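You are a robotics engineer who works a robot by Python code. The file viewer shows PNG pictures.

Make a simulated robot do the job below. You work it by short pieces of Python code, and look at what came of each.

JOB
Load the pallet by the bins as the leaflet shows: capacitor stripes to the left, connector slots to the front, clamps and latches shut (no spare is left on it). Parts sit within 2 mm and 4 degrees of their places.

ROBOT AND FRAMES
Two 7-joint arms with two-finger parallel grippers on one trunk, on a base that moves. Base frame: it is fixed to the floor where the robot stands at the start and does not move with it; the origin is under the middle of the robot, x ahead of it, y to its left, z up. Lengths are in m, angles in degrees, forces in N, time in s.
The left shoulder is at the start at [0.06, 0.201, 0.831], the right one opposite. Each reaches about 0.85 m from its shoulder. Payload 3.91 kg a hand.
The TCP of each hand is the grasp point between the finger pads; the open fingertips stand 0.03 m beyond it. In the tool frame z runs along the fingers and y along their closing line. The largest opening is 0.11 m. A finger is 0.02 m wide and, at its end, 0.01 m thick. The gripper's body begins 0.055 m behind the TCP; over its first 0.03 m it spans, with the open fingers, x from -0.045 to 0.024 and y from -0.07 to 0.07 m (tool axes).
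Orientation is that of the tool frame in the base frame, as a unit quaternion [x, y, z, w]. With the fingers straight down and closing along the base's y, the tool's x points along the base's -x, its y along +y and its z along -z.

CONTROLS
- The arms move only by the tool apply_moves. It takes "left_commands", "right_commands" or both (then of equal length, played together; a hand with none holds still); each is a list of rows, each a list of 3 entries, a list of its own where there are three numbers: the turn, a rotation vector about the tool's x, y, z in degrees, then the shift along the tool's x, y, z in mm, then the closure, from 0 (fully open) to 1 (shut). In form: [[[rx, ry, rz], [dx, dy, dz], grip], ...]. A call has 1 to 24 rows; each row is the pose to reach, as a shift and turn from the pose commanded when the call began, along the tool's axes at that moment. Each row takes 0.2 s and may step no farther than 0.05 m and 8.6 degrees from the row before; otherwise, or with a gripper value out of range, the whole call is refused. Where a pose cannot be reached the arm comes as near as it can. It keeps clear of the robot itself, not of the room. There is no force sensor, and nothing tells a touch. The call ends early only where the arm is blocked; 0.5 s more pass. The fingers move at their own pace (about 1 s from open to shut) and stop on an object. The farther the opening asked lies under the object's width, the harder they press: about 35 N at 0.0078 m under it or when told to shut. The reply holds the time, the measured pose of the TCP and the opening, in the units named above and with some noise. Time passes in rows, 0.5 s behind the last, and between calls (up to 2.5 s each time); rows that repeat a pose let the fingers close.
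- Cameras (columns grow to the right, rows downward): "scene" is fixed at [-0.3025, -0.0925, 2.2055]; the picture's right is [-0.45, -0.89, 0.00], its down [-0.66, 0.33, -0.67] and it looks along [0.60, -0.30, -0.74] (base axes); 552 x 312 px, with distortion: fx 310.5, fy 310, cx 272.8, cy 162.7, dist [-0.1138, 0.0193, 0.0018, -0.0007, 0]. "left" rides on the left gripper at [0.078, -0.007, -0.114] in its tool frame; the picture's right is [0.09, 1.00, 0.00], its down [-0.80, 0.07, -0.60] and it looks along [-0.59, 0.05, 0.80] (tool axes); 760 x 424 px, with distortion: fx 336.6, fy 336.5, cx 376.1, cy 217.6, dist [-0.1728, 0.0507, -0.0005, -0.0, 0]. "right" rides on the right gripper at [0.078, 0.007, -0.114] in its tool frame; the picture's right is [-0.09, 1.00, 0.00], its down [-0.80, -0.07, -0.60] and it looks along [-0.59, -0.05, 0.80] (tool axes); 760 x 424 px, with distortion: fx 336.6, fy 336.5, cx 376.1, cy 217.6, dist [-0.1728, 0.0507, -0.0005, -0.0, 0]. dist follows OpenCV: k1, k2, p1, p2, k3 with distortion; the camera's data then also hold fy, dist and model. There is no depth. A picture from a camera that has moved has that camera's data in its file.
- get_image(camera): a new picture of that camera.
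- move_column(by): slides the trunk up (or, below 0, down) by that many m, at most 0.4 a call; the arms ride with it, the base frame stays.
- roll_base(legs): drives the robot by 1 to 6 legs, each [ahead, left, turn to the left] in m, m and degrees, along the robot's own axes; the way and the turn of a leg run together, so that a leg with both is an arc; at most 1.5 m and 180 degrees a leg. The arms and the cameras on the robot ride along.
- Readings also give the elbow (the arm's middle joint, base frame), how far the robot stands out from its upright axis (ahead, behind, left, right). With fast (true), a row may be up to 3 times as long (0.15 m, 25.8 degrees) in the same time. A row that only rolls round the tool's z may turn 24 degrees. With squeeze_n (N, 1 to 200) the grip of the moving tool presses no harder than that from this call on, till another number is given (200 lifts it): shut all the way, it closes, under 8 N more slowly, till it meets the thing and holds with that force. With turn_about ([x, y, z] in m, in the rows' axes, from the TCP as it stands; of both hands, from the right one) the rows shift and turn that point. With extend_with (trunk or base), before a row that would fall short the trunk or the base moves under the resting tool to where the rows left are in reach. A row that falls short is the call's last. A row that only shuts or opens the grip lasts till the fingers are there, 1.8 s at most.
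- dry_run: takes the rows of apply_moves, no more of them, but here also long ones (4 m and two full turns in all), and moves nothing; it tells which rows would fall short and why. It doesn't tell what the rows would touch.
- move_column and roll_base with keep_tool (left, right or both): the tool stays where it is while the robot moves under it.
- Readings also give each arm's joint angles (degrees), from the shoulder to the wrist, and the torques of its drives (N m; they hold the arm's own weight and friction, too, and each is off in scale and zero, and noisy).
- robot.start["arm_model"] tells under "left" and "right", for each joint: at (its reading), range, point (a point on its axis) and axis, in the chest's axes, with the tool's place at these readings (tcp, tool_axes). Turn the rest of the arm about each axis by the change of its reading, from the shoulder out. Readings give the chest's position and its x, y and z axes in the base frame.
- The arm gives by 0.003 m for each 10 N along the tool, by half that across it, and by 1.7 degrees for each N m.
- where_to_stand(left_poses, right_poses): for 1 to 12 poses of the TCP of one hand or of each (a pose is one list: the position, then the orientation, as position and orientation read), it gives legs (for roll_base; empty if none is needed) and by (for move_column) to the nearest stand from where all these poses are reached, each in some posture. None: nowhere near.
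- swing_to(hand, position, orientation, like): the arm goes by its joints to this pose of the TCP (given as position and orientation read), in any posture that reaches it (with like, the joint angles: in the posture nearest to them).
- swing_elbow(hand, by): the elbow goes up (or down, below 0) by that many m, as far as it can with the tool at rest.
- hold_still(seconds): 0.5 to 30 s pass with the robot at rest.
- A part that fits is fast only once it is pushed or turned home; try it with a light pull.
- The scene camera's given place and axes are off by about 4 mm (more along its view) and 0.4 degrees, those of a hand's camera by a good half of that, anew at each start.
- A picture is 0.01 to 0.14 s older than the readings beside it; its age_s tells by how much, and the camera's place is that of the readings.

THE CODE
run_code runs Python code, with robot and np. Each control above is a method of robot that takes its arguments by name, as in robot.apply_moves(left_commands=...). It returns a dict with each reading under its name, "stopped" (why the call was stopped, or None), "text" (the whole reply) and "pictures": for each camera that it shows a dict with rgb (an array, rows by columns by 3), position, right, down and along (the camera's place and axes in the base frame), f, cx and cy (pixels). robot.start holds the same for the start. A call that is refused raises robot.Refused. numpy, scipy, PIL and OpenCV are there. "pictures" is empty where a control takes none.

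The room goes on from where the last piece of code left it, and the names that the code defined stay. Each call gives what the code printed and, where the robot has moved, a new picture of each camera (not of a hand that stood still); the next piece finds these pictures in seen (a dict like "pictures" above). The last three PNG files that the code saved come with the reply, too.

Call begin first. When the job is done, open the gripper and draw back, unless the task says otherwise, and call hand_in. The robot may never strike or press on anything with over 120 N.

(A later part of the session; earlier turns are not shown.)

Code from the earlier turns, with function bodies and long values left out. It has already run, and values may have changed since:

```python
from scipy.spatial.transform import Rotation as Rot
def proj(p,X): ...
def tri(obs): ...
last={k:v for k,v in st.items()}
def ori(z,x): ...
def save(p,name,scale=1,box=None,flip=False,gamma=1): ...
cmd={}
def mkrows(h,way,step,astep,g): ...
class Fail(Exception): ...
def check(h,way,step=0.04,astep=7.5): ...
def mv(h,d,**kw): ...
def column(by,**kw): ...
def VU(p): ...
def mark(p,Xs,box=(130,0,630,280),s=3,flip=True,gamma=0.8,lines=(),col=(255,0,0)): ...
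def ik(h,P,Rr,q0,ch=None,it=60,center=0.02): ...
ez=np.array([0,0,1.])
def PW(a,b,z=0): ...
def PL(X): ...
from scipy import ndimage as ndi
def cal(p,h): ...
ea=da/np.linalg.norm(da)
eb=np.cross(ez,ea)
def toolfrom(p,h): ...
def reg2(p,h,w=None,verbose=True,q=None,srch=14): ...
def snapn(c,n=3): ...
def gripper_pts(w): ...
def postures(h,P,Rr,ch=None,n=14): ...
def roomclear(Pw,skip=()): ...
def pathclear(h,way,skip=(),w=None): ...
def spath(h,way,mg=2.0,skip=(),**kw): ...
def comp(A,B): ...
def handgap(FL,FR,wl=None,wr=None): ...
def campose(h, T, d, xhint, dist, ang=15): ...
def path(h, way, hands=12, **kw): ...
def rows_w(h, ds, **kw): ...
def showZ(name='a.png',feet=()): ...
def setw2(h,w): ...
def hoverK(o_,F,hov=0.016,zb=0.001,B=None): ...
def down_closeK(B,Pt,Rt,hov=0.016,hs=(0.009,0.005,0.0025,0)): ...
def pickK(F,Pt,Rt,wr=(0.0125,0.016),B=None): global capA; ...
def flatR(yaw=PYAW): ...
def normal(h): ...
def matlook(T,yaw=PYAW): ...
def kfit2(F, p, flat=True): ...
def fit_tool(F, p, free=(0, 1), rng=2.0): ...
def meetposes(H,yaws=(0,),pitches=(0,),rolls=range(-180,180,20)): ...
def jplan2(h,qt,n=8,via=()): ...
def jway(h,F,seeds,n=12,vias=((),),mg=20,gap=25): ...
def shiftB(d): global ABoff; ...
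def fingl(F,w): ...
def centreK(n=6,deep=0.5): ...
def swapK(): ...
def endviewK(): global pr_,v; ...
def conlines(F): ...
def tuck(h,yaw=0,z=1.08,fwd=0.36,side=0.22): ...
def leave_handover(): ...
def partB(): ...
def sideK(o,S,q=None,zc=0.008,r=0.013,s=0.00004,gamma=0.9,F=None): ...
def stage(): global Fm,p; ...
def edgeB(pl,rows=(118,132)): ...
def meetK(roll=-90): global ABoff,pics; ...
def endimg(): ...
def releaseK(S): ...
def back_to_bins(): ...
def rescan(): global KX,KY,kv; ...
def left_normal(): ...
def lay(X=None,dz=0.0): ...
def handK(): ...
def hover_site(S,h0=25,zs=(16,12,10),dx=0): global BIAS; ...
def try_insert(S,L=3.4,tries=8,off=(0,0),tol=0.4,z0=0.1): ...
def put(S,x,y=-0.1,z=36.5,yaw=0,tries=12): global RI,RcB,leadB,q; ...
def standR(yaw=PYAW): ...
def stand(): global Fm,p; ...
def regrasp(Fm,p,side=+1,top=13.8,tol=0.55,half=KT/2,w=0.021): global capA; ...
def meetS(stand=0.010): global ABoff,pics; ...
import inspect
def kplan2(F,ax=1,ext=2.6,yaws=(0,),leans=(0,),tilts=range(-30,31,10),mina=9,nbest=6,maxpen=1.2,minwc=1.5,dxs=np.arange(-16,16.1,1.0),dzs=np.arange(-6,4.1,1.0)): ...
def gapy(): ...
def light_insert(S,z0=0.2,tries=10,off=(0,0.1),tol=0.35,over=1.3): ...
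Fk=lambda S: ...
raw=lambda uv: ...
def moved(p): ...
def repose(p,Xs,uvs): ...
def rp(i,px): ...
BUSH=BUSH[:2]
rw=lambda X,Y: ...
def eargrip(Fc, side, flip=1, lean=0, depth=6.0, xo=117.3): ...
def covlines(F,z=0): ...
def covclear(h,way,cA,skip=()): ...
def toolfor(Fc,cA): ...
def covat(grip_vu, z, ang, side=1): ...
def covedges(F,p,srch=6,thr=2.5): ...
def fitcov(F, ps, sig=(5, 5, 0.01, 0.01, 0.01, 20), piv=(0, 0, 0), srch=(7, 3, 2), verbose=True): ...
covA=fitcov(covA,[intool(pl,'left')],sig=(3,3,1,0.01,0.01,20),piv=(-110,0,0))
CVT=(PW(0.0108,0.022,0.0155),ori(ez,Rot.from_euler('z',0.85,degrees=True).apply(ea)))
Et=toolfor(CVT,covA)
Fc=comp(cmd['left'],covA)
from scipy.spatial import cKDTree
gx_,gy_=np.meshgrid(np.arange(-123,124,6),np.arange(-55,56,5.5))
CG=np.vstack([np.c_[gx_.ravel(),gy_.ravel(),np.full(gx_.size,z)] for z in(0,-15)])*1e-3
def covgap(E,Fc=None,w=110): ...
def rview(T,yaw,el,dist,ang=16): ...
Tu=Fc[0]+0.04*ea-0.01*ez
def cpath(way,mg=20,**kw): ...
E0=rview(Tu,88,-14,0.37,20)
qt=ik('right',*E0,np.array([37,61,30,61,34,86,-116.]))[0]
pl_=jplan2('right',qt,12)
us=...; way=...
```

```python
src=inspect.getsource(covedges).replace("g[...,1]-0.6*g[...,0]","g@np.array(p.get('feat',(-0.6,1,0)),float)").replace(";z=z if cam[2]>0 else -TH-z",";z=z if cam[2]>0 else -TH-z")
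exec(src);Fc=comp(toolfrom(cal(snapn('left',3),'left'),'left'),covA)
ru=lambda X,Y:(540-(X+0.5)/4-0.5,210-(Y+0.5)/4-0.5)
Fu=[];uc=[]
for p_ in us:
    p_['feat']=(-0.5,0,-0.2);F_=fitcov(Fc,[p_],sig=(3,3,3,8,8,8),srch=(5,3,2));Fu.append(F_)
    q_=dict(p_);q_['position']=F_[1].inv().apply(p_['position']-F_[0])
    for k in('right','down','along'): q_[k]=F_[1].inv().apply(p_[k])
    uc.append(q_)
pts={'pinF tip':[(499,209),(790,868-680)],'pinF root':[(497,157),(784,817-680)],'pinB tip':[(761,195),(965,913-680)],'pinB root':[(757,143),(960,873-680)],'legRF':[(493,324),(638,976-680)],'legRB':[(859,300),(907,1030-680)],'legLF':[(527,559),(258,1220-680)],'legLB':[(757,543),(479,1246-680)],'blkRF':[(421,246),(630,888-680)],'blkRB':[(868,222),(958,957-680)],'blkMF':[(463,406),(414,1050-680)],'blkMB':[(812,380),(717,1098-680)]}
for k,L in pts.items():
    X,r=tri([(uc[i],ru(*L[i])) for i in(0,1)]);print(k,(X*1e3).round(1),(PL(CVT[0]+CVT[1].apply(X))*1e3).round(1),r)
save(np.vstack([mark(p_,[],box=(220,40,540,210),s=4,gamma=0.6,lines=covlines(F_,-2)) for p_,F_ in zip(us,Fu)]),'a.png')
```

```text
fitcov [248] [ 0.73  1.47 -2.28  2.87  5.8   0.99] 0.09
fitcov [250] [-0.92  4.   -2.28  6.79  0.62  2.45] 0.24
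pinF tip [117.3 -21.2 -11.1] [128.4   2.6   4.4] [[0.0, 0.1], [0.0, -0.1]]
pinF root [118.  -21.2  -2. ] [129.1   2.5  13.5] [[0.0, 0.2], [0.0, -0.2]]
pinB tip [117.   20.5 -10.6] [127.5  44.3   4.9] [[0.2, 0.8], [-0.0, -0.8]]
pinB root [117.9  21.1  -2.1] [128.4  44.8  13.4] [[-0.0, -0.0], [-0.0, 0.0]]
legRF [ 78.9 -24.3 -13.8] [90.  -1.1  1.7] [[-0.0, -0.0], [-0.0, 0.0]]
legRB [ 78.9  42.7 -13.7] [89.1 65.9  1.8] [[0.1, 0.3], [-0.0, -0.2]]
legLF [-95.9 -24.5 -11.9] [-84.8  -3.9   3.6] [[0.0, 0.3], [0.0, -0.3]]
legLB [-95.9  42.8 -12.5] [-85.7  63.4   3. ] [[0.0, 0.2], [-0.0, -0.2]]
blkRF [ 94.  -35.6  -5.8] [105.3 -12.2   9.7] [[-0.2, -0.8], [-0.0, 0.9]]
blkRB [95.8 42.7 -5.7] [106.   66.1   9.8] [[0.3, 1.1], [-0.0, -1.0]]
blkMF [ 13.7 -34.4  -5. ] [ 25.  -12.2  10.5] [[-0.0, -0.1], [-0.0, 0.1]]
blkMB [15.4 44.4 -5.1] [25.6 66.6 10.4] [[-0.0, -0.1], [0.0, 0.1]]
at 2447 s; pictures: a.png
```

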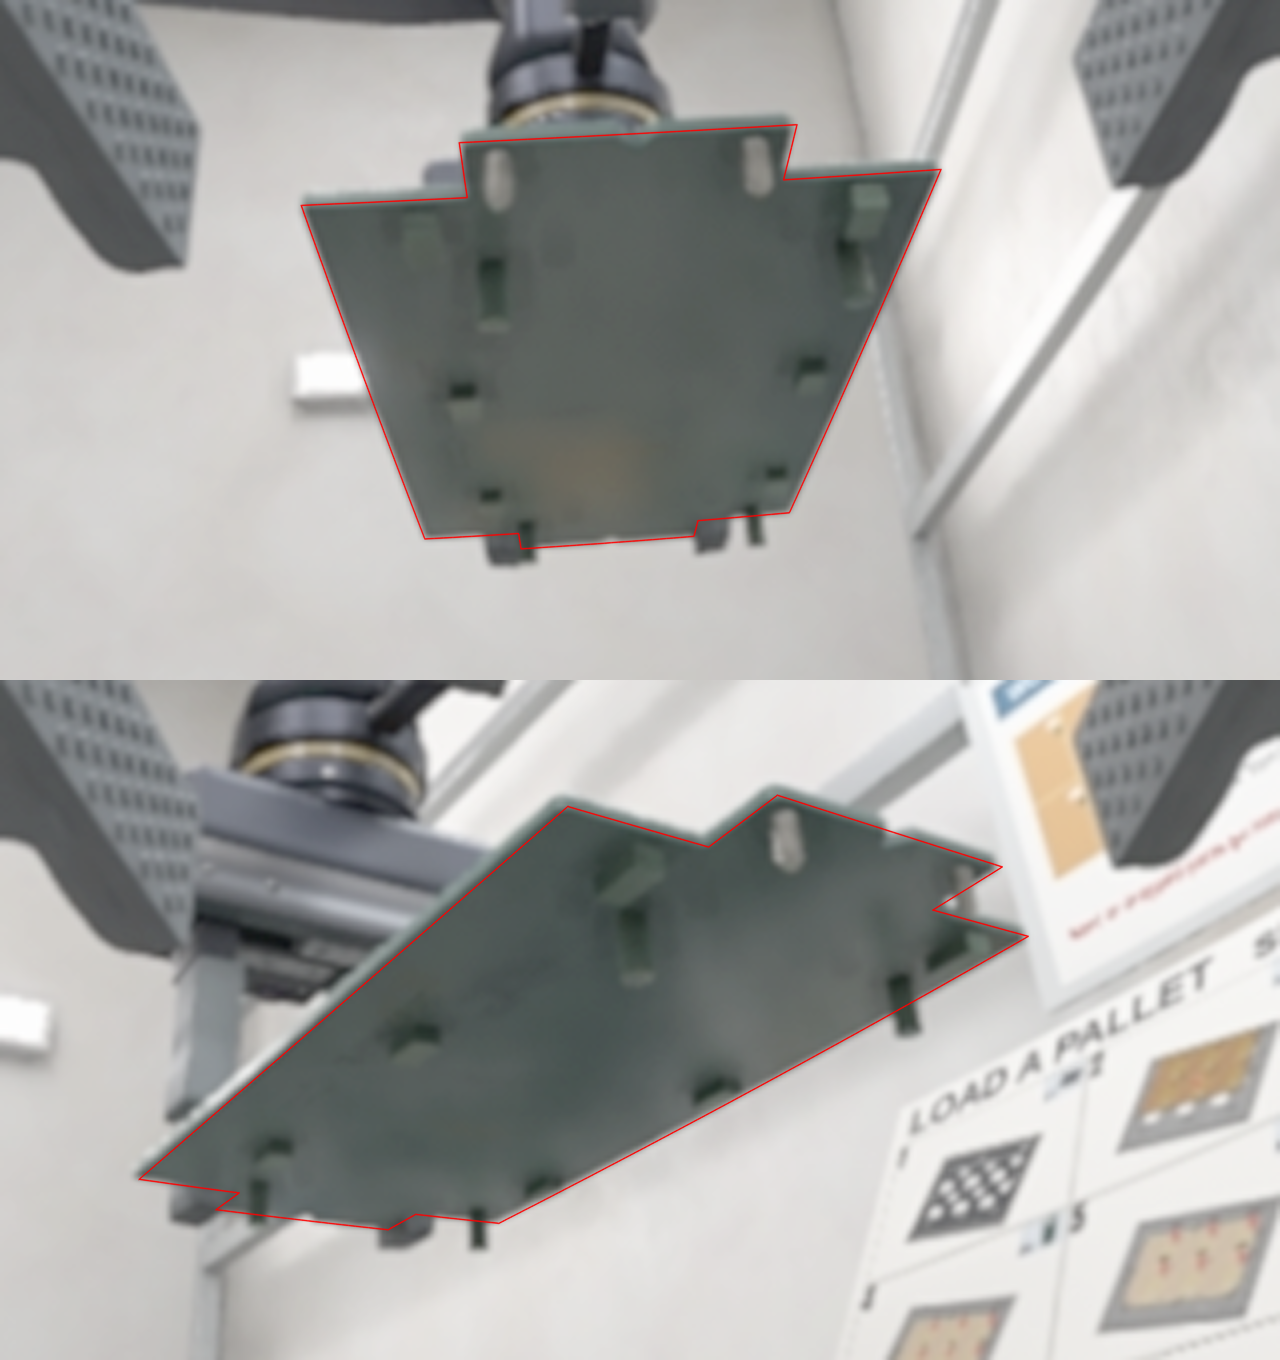

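```python
CVT=(PW(0.0101,0.0219,0.0155),ori(ez,Rot.from_euler('z',0.84,degrees=True).apply(ea)));Et=toolfor(CVT,covA)
cpath([rview(Tu,55,-15,0.36,20)],step=0.03)
path('left',[(Et[0]+[0,0,0.035],Et[1])],step=0.02)
Tv=PW(0.095,0.005,0.02)
way=[rview(Tv,60,25,0.33,20),rview(Tv,60,45,0.28,20),rview(Tv,60,55,0.25,20)]
print([covgap(E_) for E_ in way],[round(handgap(cmd['left'],E_)) for E_ in way])
cpath(way,step=0.03)
def covnow(n=6,sig=(3,3,2,5,8,10),show=False):
    global qc,Fn
    qc=reg2(snapn('right',n),'right',verbose=False);G=comp(cmd['left'],covA);G=(G[0]+cdelta,G[1]);Fn=fitcov(G,[qc],sig=sig,srch=(5,3,2),verbose=show)
    pin=PL(Fn[0]+Fn[1].apply([0.1173,0,0]))*1e3-[127.4,23.65,15.5];lf=PL(Fn[0]+Fn[1].apply([-0.1173,0,0]))*1e3-PL(CVT[0]+CVT[1].apply([-0.1173,0,0]))*1e3
    print('reg',qc['nreg'],'pin end',pin.round(2),'grip end',lf.round(2),'rot',(CVT[1].inv()*Fn[1]).as_rotvec(degrees=True).round(2));return pin,lf
cdelta=np.zeros(3);covnow(show=True)
save(mark(qc,[],box=(170,0,590,250),s=3,gamma=0.8,lines=covlines(Fn)),'a.png')
```

```text
[112, 77, 57] [223, 147, 98]
fitcov [135] [-1.2  -1.28  0.78 -7.   18.74  5.9 ] 0.09
reg 21 pin end [-0.97 -0.61 33.44] grip end [-0.89 -2.22 37.73] rot [-0.36  1.05  0.4 ]
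at 2453 s; pictures: scene, right, left, a.png
```

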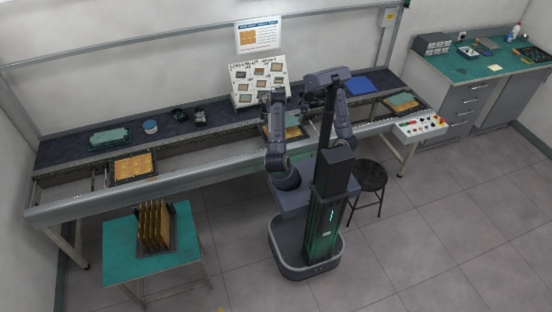

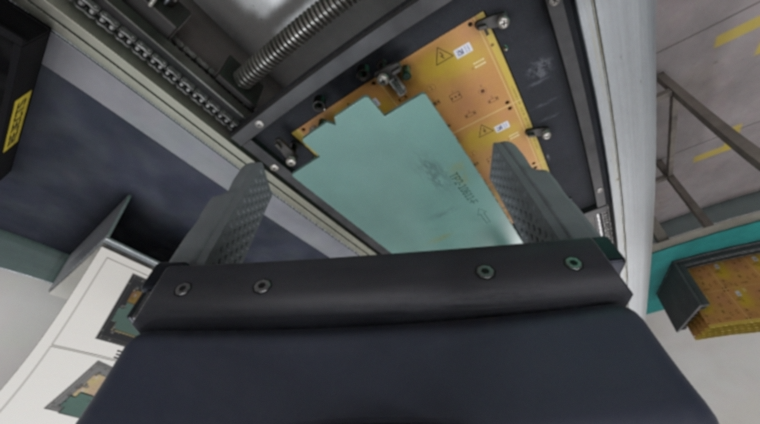

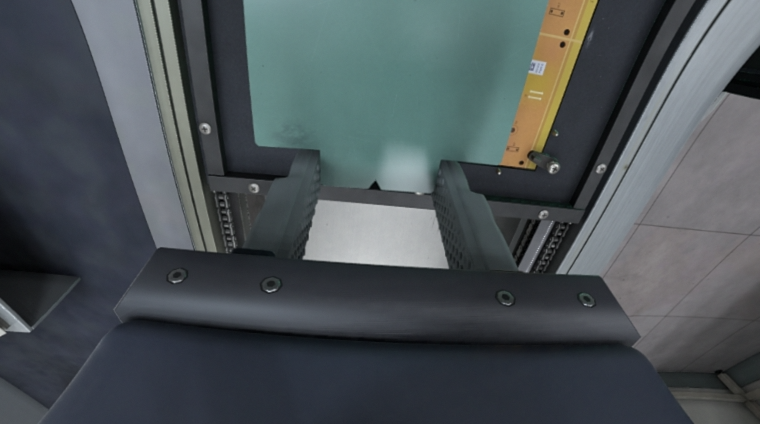

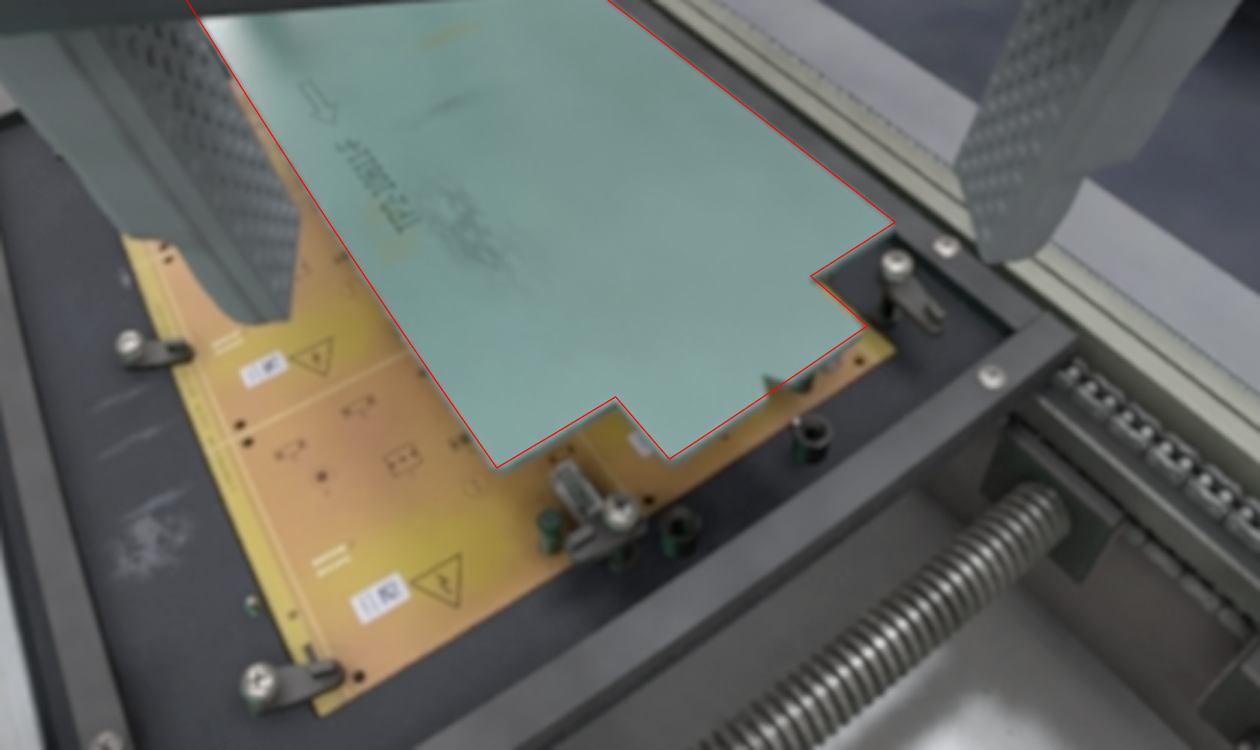

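```python
qs=[qc]
for ways in([rview(Tv,35,42,0.28,20),rview(PW(0.04,-0.01,0.02),22,32,0.27,19)],[rview(Tv,45,35,0.28,20),rview(Tv,70,32,0.27,20),rview(PW(0.11,0.01,0.02),85,28,0.24,18)]):
    print([covgap(E_) for E_ in ways],[round(handgap(cmd['left'],E_)) for E_ in ways])
    try:
        cpath(ways,step=0.03);covnow(show=True);qs.append(qc)
    except Fail as e: print(str(e)[:200])
Fj=fitcov(comp(cmd['left'],covA),[q_ for q_ in qs if q_['nreg']>7],sig=(3,3,2,8,15,10))
print(PL(Fj[0]+Fj[1].apply([0.1173,0,0]))*1e3-[127.4,23.65,15.5],(CVT[1].inv()*Fj[1]).as_rotvec(degrees=True).round(2))
save(np.vstack([mark(q_,[],box=(170,0,590,220),s=3,gamma=0.8,lines=covlines(Fj)) for q_ in qs[1:]]),'a.png')
```

```text
[81, 52] [130, 113]
fitcov [193] [-0.15  0.8   0.48 -5.49  7.58  3.9 ] 0.1
reg 72 pin end [ 0.06  1.25 34.46] grip end [ 0.1   0.1  36.12] rot [-0.28  0.41  0.29]
[79, 60, 42] [154, 176, 182]
fitcov [280] [-3.52 -0.69  0.11  4.25  5.32 -0.9 ] 0.14
reg 22 pin end [-3.27 -0.85 34.35] grip end [-3.25 -0.88 35.48] rot [0.28 0.28 0.01]
fitcov [135, 193, 280] [-0.12 -0.85  1.08 -7.14  3.15 -2.56] 0.27
[ 0.1314 -1.1495 35.572 ] [-0.37  0.15 -0.08]
at 2458 s; pictures: scene, right, a.png
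```

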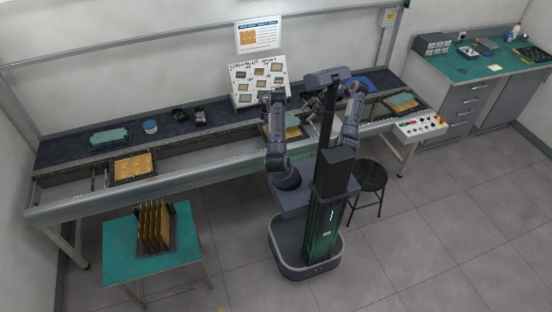

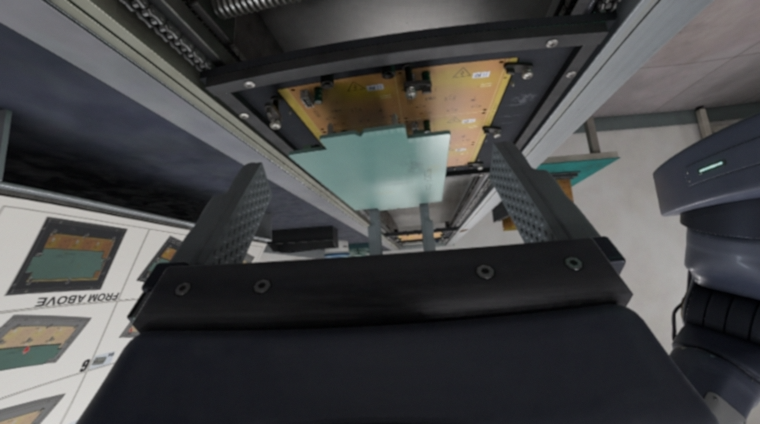

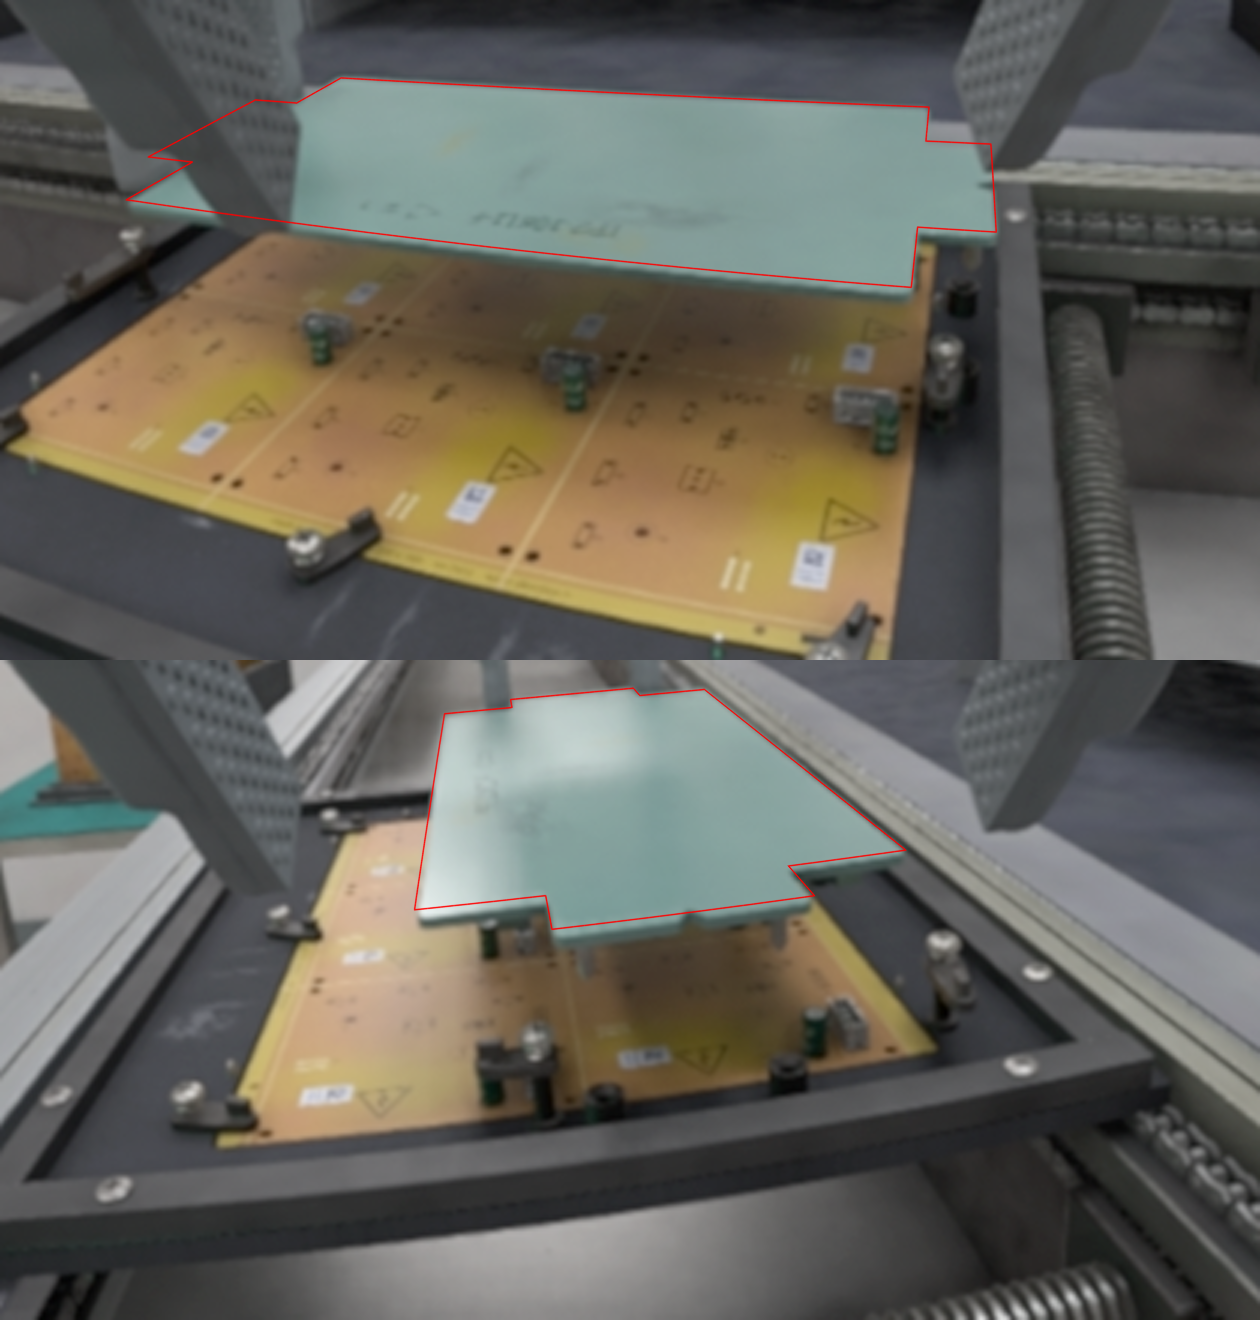

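```python
TH=2.6
G=comp(cmd['left'],covA);cdelta=Fj[0]-G[0];cdelta-=ea*(cdelta@ea);cdelta+=ea*((CVT[0]-G[0])@ea+0.00005);print(cdelta*1e3)
SG=(0.05,3,2,4,4,6)
def covshow(name='a.png'):
    PT=[Fn[0]+Fn[1].apply([[0.1173,y,-0.002],[0.1173,y,-0.0115]]) for y in(-0.0207,0.0207)]
    C=[B+0.0047*np.c_[np.cos(np.linspace(0,6.29,20)),np.sin(np.linspace(0,6.29,20)),np.zeros(20)] for B in BUSH]
    uv=proj(qc,[PW(0.127,0.022,0.014)])[0].round().astype(int);bx_=(uv[0]-75,max(uv[1]-32,0),uv[0]+75,max(uv[1]-32,0)+64)
    save(np.vstack([mark(qc,[],box=bx_,s=8,gamma=0.55,lines=L) for L in(covlines(Fn)+PT+C,[])]),name)
rows_w('left',[[0,1.0,-8],[0,1.0,-16],[0,1.0,-24]]);pin,lf=covnow(sig=SG,show=True);covshow()
```

```text
[-0.8136  0.3141  1.0764]
fitcov [280] [-2.22  0.45 -1.43  3.89  0.87 -2.2 ] 0.16
reg 9 pin end [-2.18  0.31 10.41] grip end [-2.17  0.6  10.5 ] rot [ 0.26  0.02 -0.06]
at 2459 s; pictures: scene, left, a.png
```

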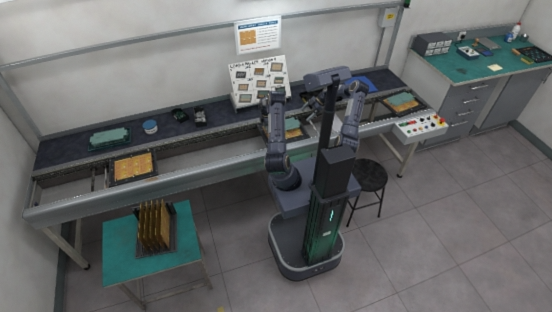

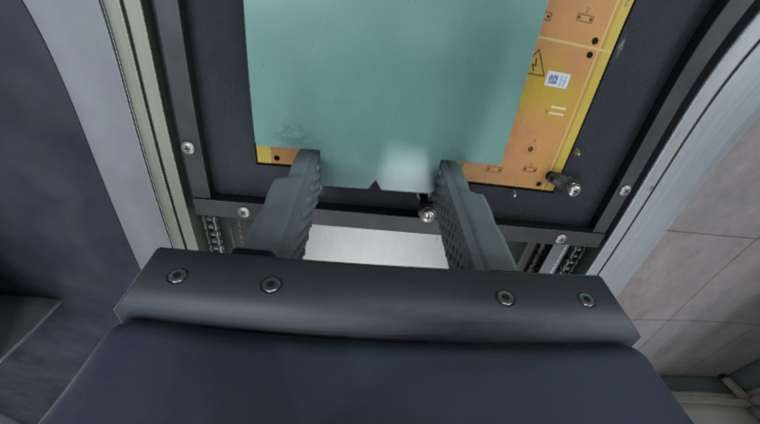

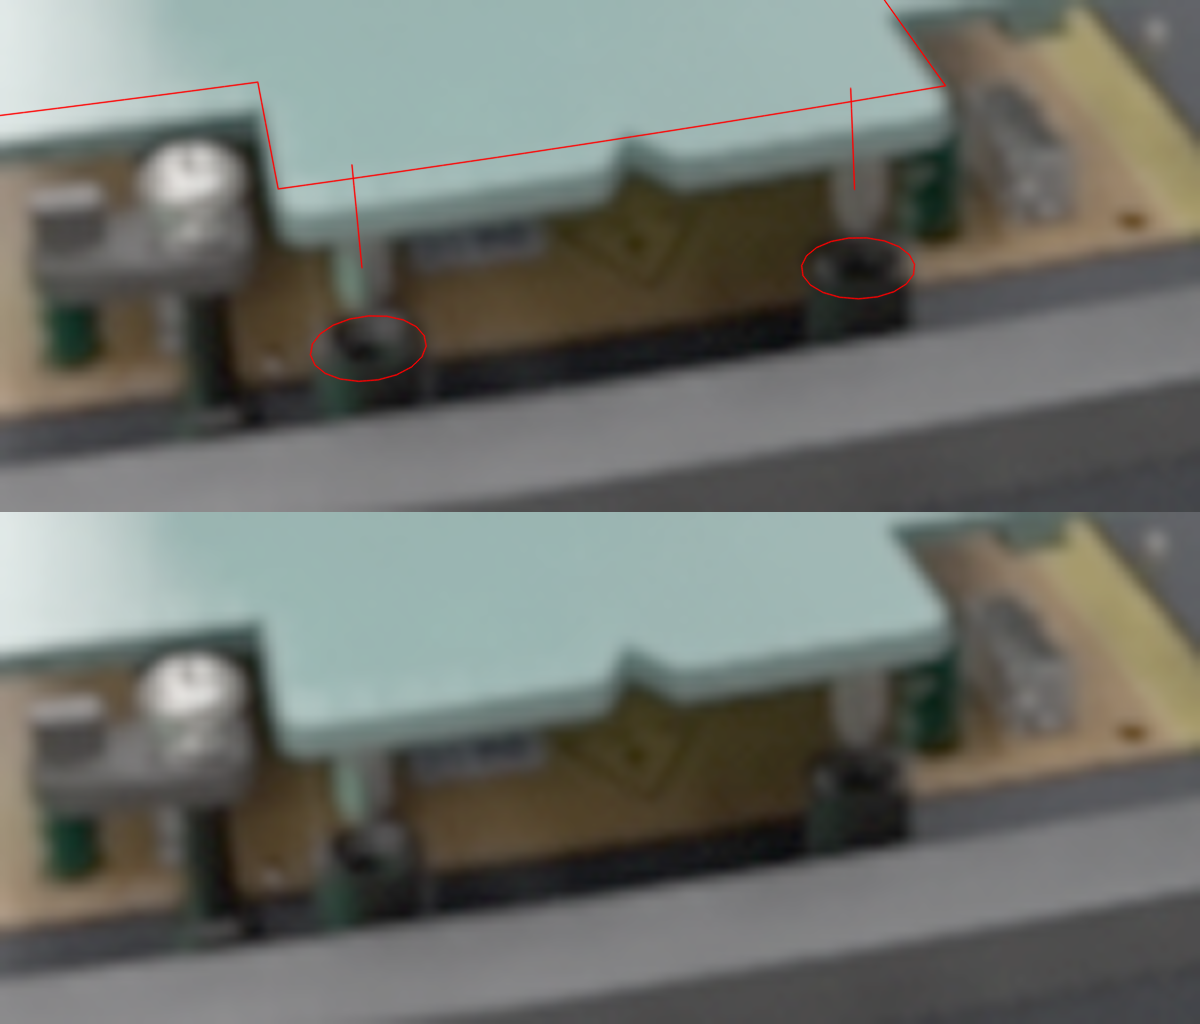

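```python
def covleft():
    ql=reg2(snapn('left',6),'left',verbose=False);Fl=comp(toolfrom(ql,'left'),covA)
    print('left reg',ql['nreg'],'grip end',(PL(Fl[0]+Fl[1].apply([-0.1173,0,0]))*1e3-PL(CVT[0]+CVT[1].apply([-0.1173,0,0]))*1e3).round(2),'rot',(CVT[1].inv()*Fl[1]).as_rotvec(degrees=True).round(2));return ql
ql=covleft()
ways=[rview(Tv,70,32,0.28,20),rview(Tv,45,32,0.28,20),rview(PW(0.115,0.01,0.012),20,26,0.25,18)];print([covgap(E_) for E_ in ways],[round(handgap(cmd['left'],E_)) for E_ in ways])
cpath(ways,step=0.03);SG=(3,0.1,2,3,3,3);covnow(sig=SG,show=True);covshow()
```

```text
left reg 14 grip end [ 0.46  0.16 10.62] rot [ 0.18 -0.02  0.03]
[87, 95, 61] [174, 152, 126]
fitcov [242] [ -0.67   2.54  -1.45 -10.88   5.37   2.19] 0.26
reg 35 pin end [-0.68  2.93  9.86] grip end [-0.65  2.19 11.01] rot [-0.58  0.28  0.19]
at 2462 s; pictures: scene, right, a.png
```

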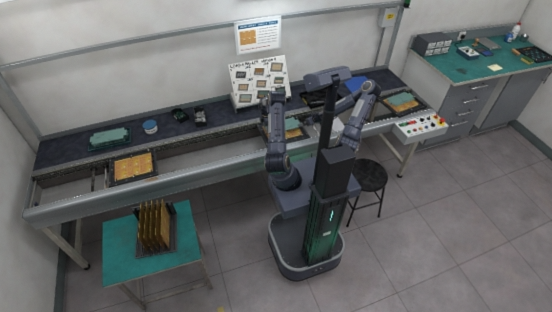

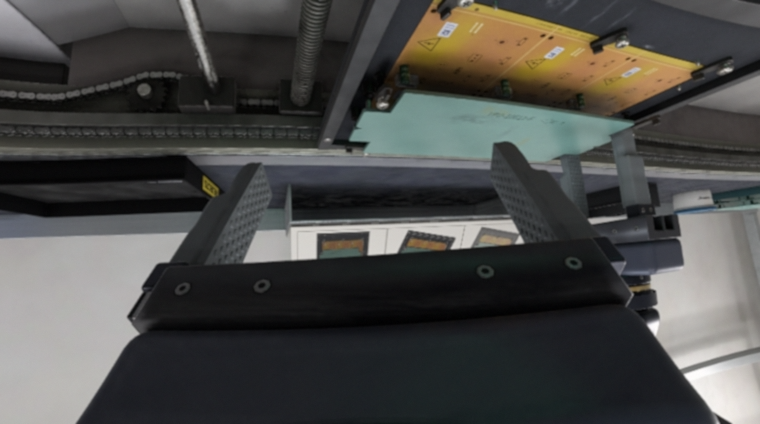

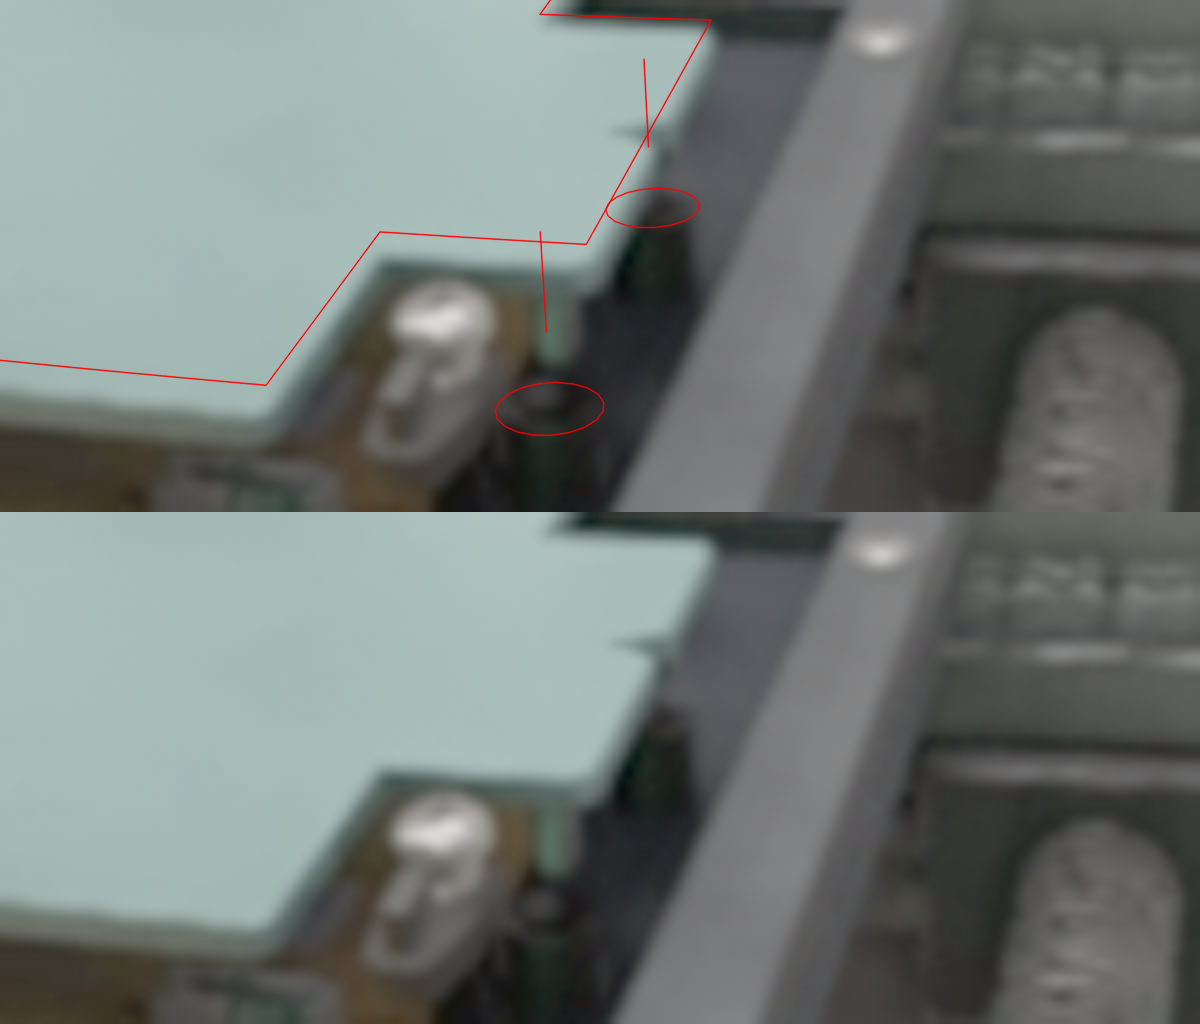

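```python
TH=0.0;SG=(2,2,2,3,4,3);pin,lf=covnow(sig=SG,show=True)
rows_w('left',[[-0.4,0,-1.7],[-0.4,0,-3.4],[-0.4,0,-5]]);pin,lf=covnow(sig=SG,show=True);ql=covleft();covshow()
```

```text
fitcov [235] [ 1.15 -1.31 -1.03  2.71  6.21 -1.6 ] 0.11
reg 34 pin end [ 1.21 -1.32 10.18] grip end [ 1.22 -1.19 11.53] rot [ 0.19  0.33 -0.03]
fitcov [247] [ 0.34 -1.27 -0.26 -0.16  7.17  0.99] 0.12
reg 31 pin end [-0.01 -1.    5.84] grip end [ 0.02 -1.46  7.41] rot [0.03 0.38 0.12]
left reg 15 grip end [-0.83  0.35  6.84] rot [ 0.22 -0.08  0.07]
at 2463 s; pictures: scene, left, a.png
```

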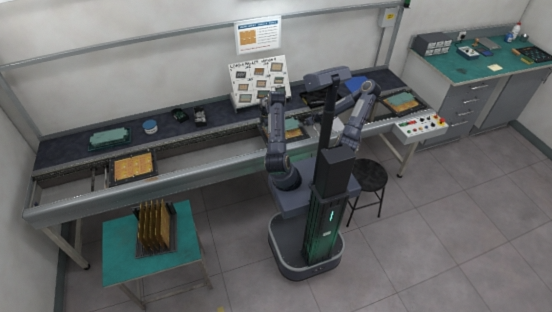

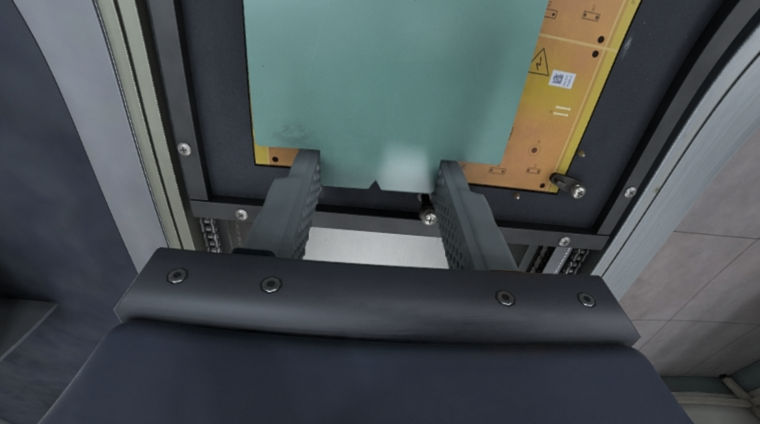

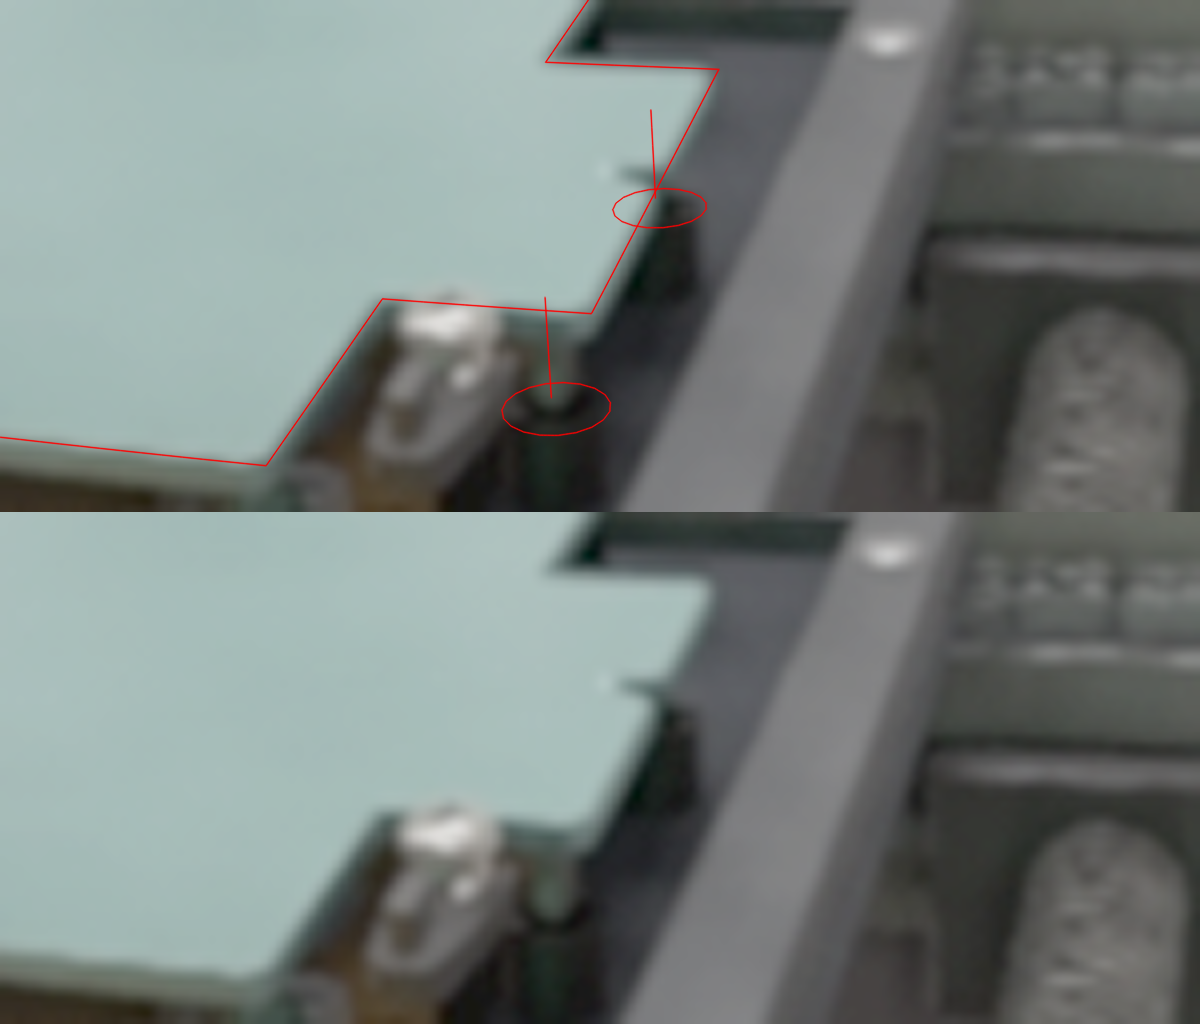

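```python
rows_w('left',[[0.2,0,-1.5],[0.3,0,-3.2]]);pin,lf=covnow(sig=SG,show=True);ql=covleft()
if pin[2]<lf[2]+1.0:
    rows_w('left',[[0,0,-1.0],[0,0,-2.2]]);pin,lf=covnow(sig=SG,show=True);ql=covleft()
covshow()
```

```text
fitcov [246] [ 0.49 -1.37  0.11  2.76  7.41  0.48] 0.12
reg 31 pin end [ 0.44 -1.15  2.98] grip end [ 0.47 -1.5   4.61] rot [0.2  0.4  0.09]
left reg 15 grip end [-0.33  0.25  3.9 ] rot [ 0.23 -0.06  0.08]
fitcov [247] [ 0.48 -0.87  1.06  1.62 -1.88 -1.87] 0.12
reg 30 pin end [ 0.43 -0.93  2.82] grip end [ 0.44 -0.72  2.27] rot [ 0.13 -0.14 -0.04]
left reg 15 grip end [-0.45  0.94  1.71] rot [ 0.21 -0.59 -0.04]
at 2464 s; pictures: scene, left, a.png
```

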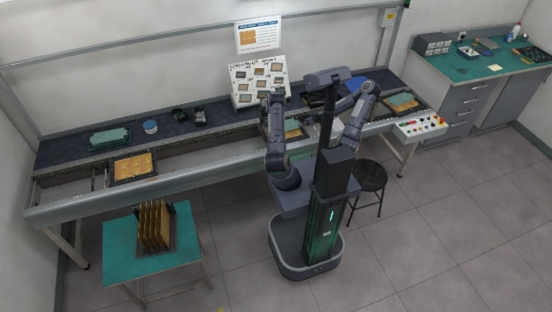

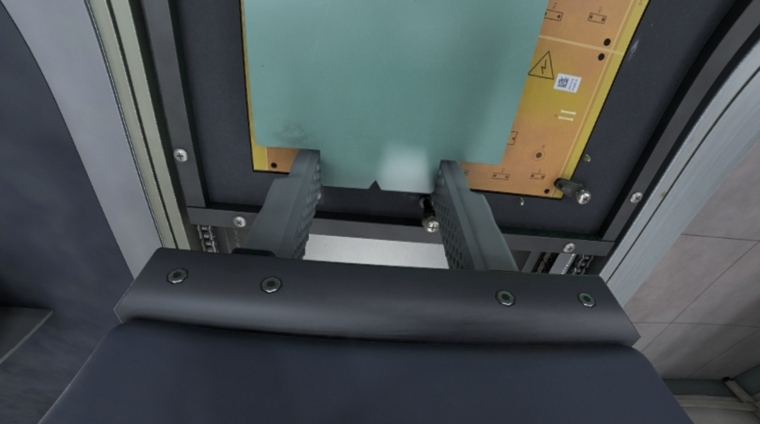

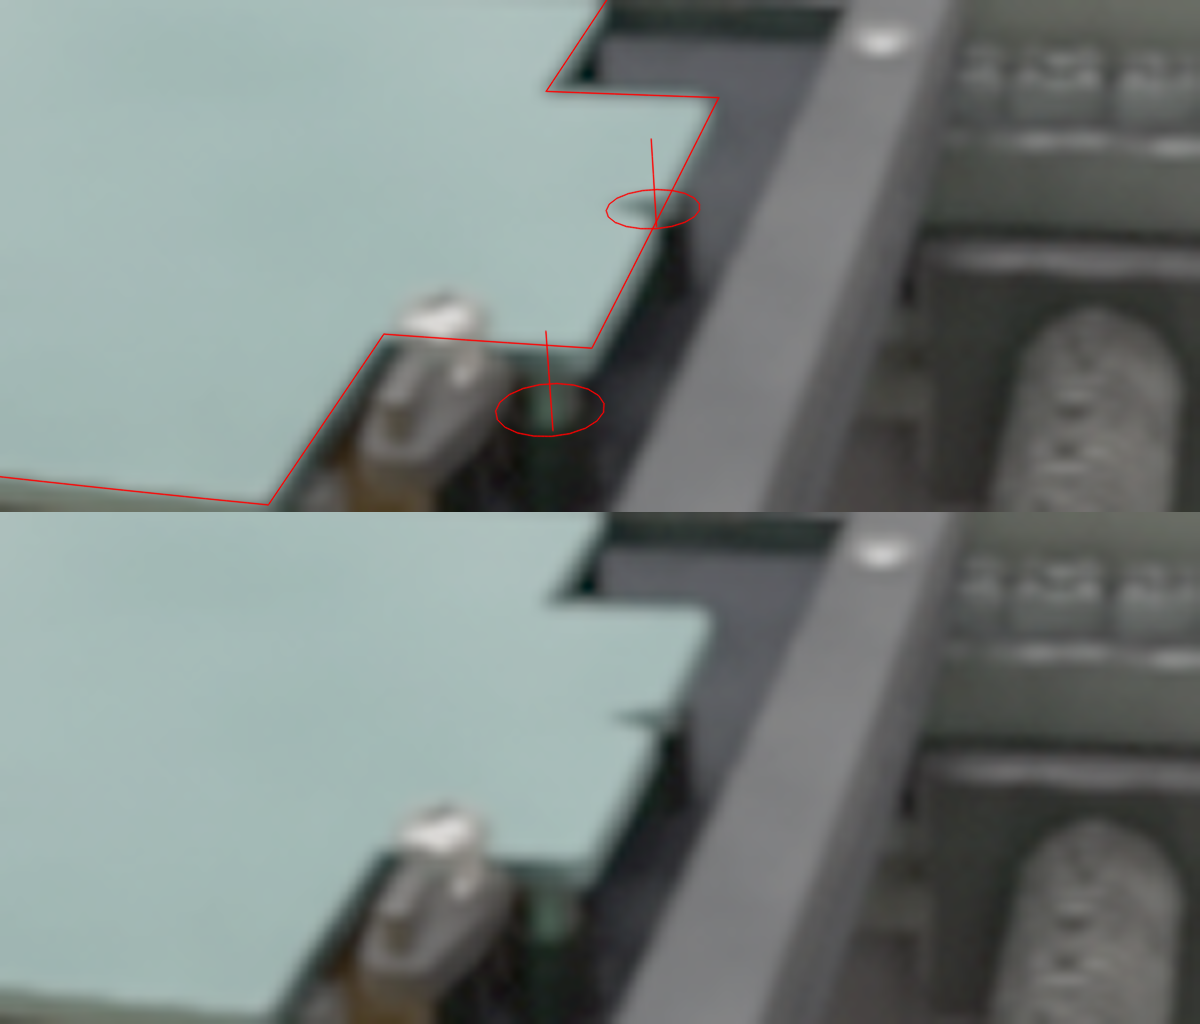

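```python
ways=[rview(Tv,45,32,0.28,20),rview(Tv,70,30,0.28,20),rview(PW(0.125,0.02,0.012),90,20,0.215,16)];print([covgap(E_) for E_ in ways],[round(handgap(cmd['left'],E_)) for E_ in ways],{k:round(v) for k,v in pathclear('right',ways).items()})
cpath(ways,step=0.03);pin,lf=covnow(n=10,sig=(0.1,2,2,3,4,3),show=True);covshow()
```

```text
[103, 94, 52] [149, 175, 176] {'wall': 379, 'jar': 964, 'leaflet': 159, 'table': 49, 'CB': 599, 'KB': 587}
fitcov [274] [  4.28   3.31   0.05 -12.76  -9.57  -7.36] 0.16
reg 6 pin end [4.17 2.67 2.72] grip end [4.18 4.15 0.35] rot [-0.69 -0.58 -0.36]
at 2467 s; pictures: scene, right, a.png
```

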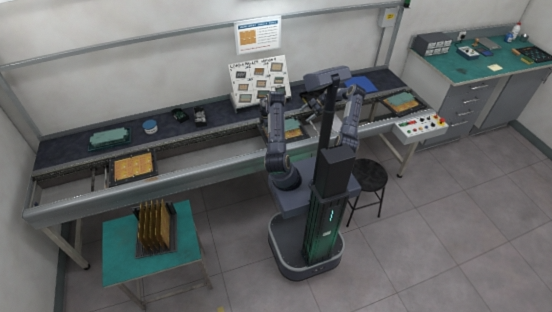

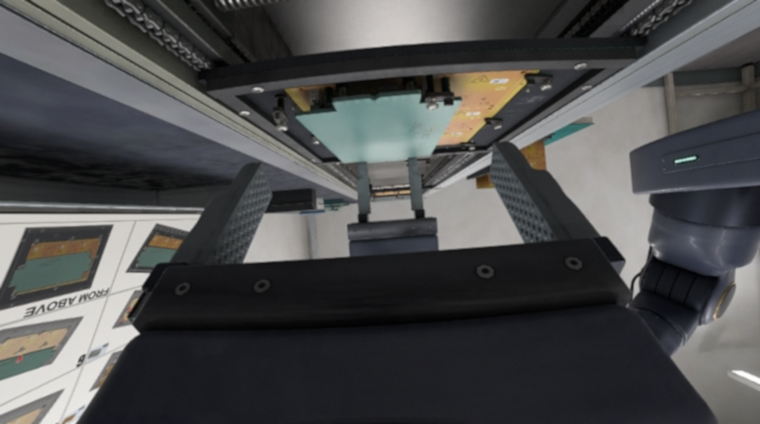

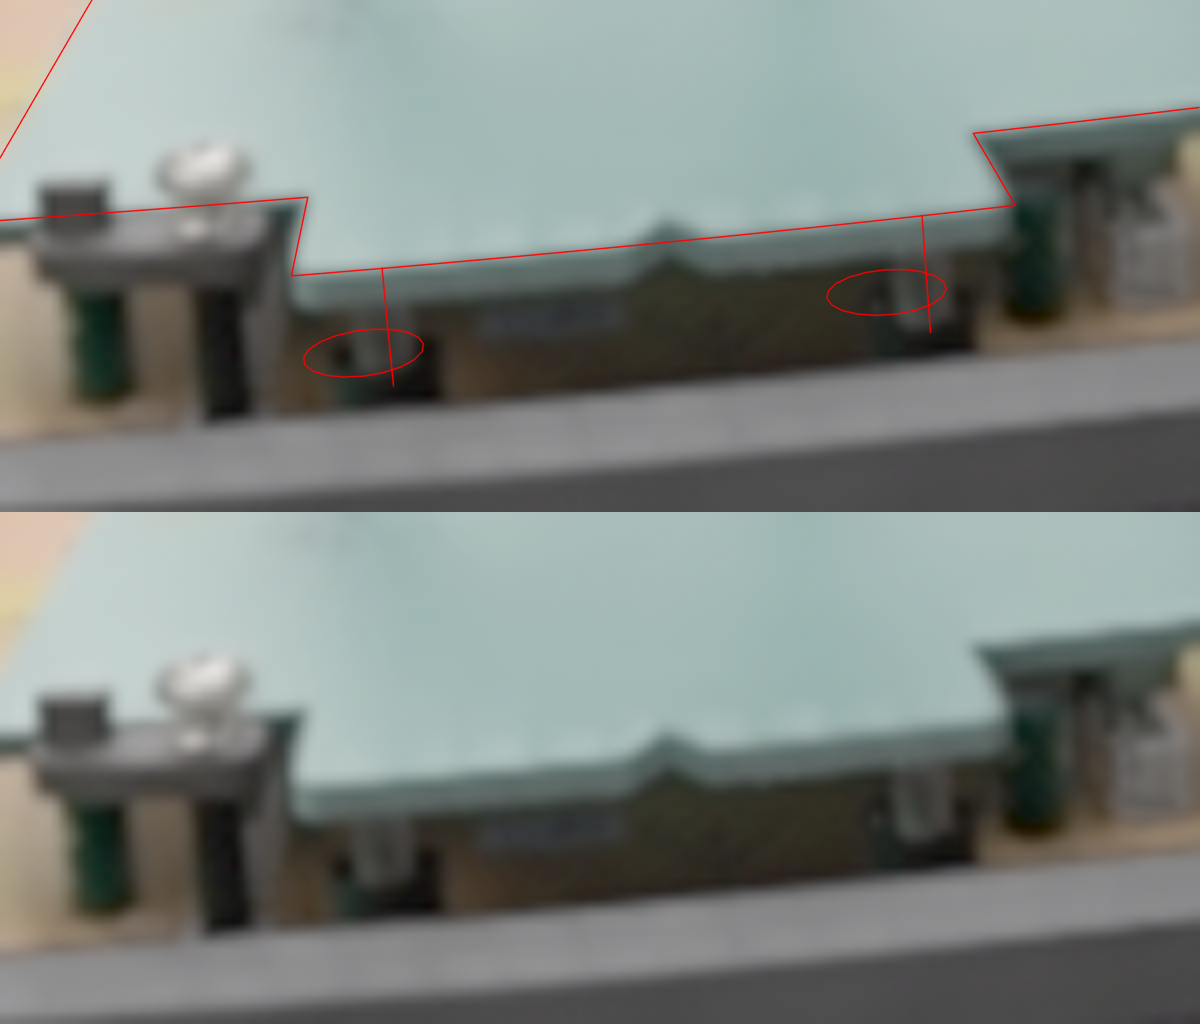

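```python
def earrow():
    p_=snapn('right',3);g=p_['rgbf'].astype(float)[...,1] if 'rgbf' in p_ else p_['rgb'][...,1].astype(float)
    uv=proj(qc,[Fn[0]+Fn[1].apply([0.123,-0.012,0])])[0];c=int(uv[0]);r=int(uv[1]);col=ndi.gaussian_filter1d(g[r-9:r+9,c-3:c+4].mean(1),0.5);d=np.diff(col);k=int(d.argmax());w=np.clip(d[max(k-2,0):k+3],0,None)
    return r-9+(w*np.arange(max(k-2,0),max(k-2,0)+len(w))).sum()/w.sum()
r0=earrow();print(r0);pos=0
for tgt in(-0.6,-1.2,0.0,0.6,1.2,0):
    rows_w('left',[[tgt-pos,0,0]]);pos=tgt;dz=(r0-earrow())*0.6;print(tgt,'ear drop',round(dz,2),end=' ');ql=covleft()
    if dz>1.2: break
qc2=qc;qc={**snapn('right',10),**{k:qc2[k] for k in('position','right','down','along')}};covshow()
```

```text
94.71428505855394
-0.6 ear drop -0.37 left reg 15 grip end [-0.48  0.19  1.63] rot [ 0.26 -0.53  0.16]
-1.2 ear drop 2.23 left reg 16 grip end [-0.68  0.35  0.4 ] rot [ 0.25 -0.09  0.03]
at 2468 s; pictures: scene, a.png
```

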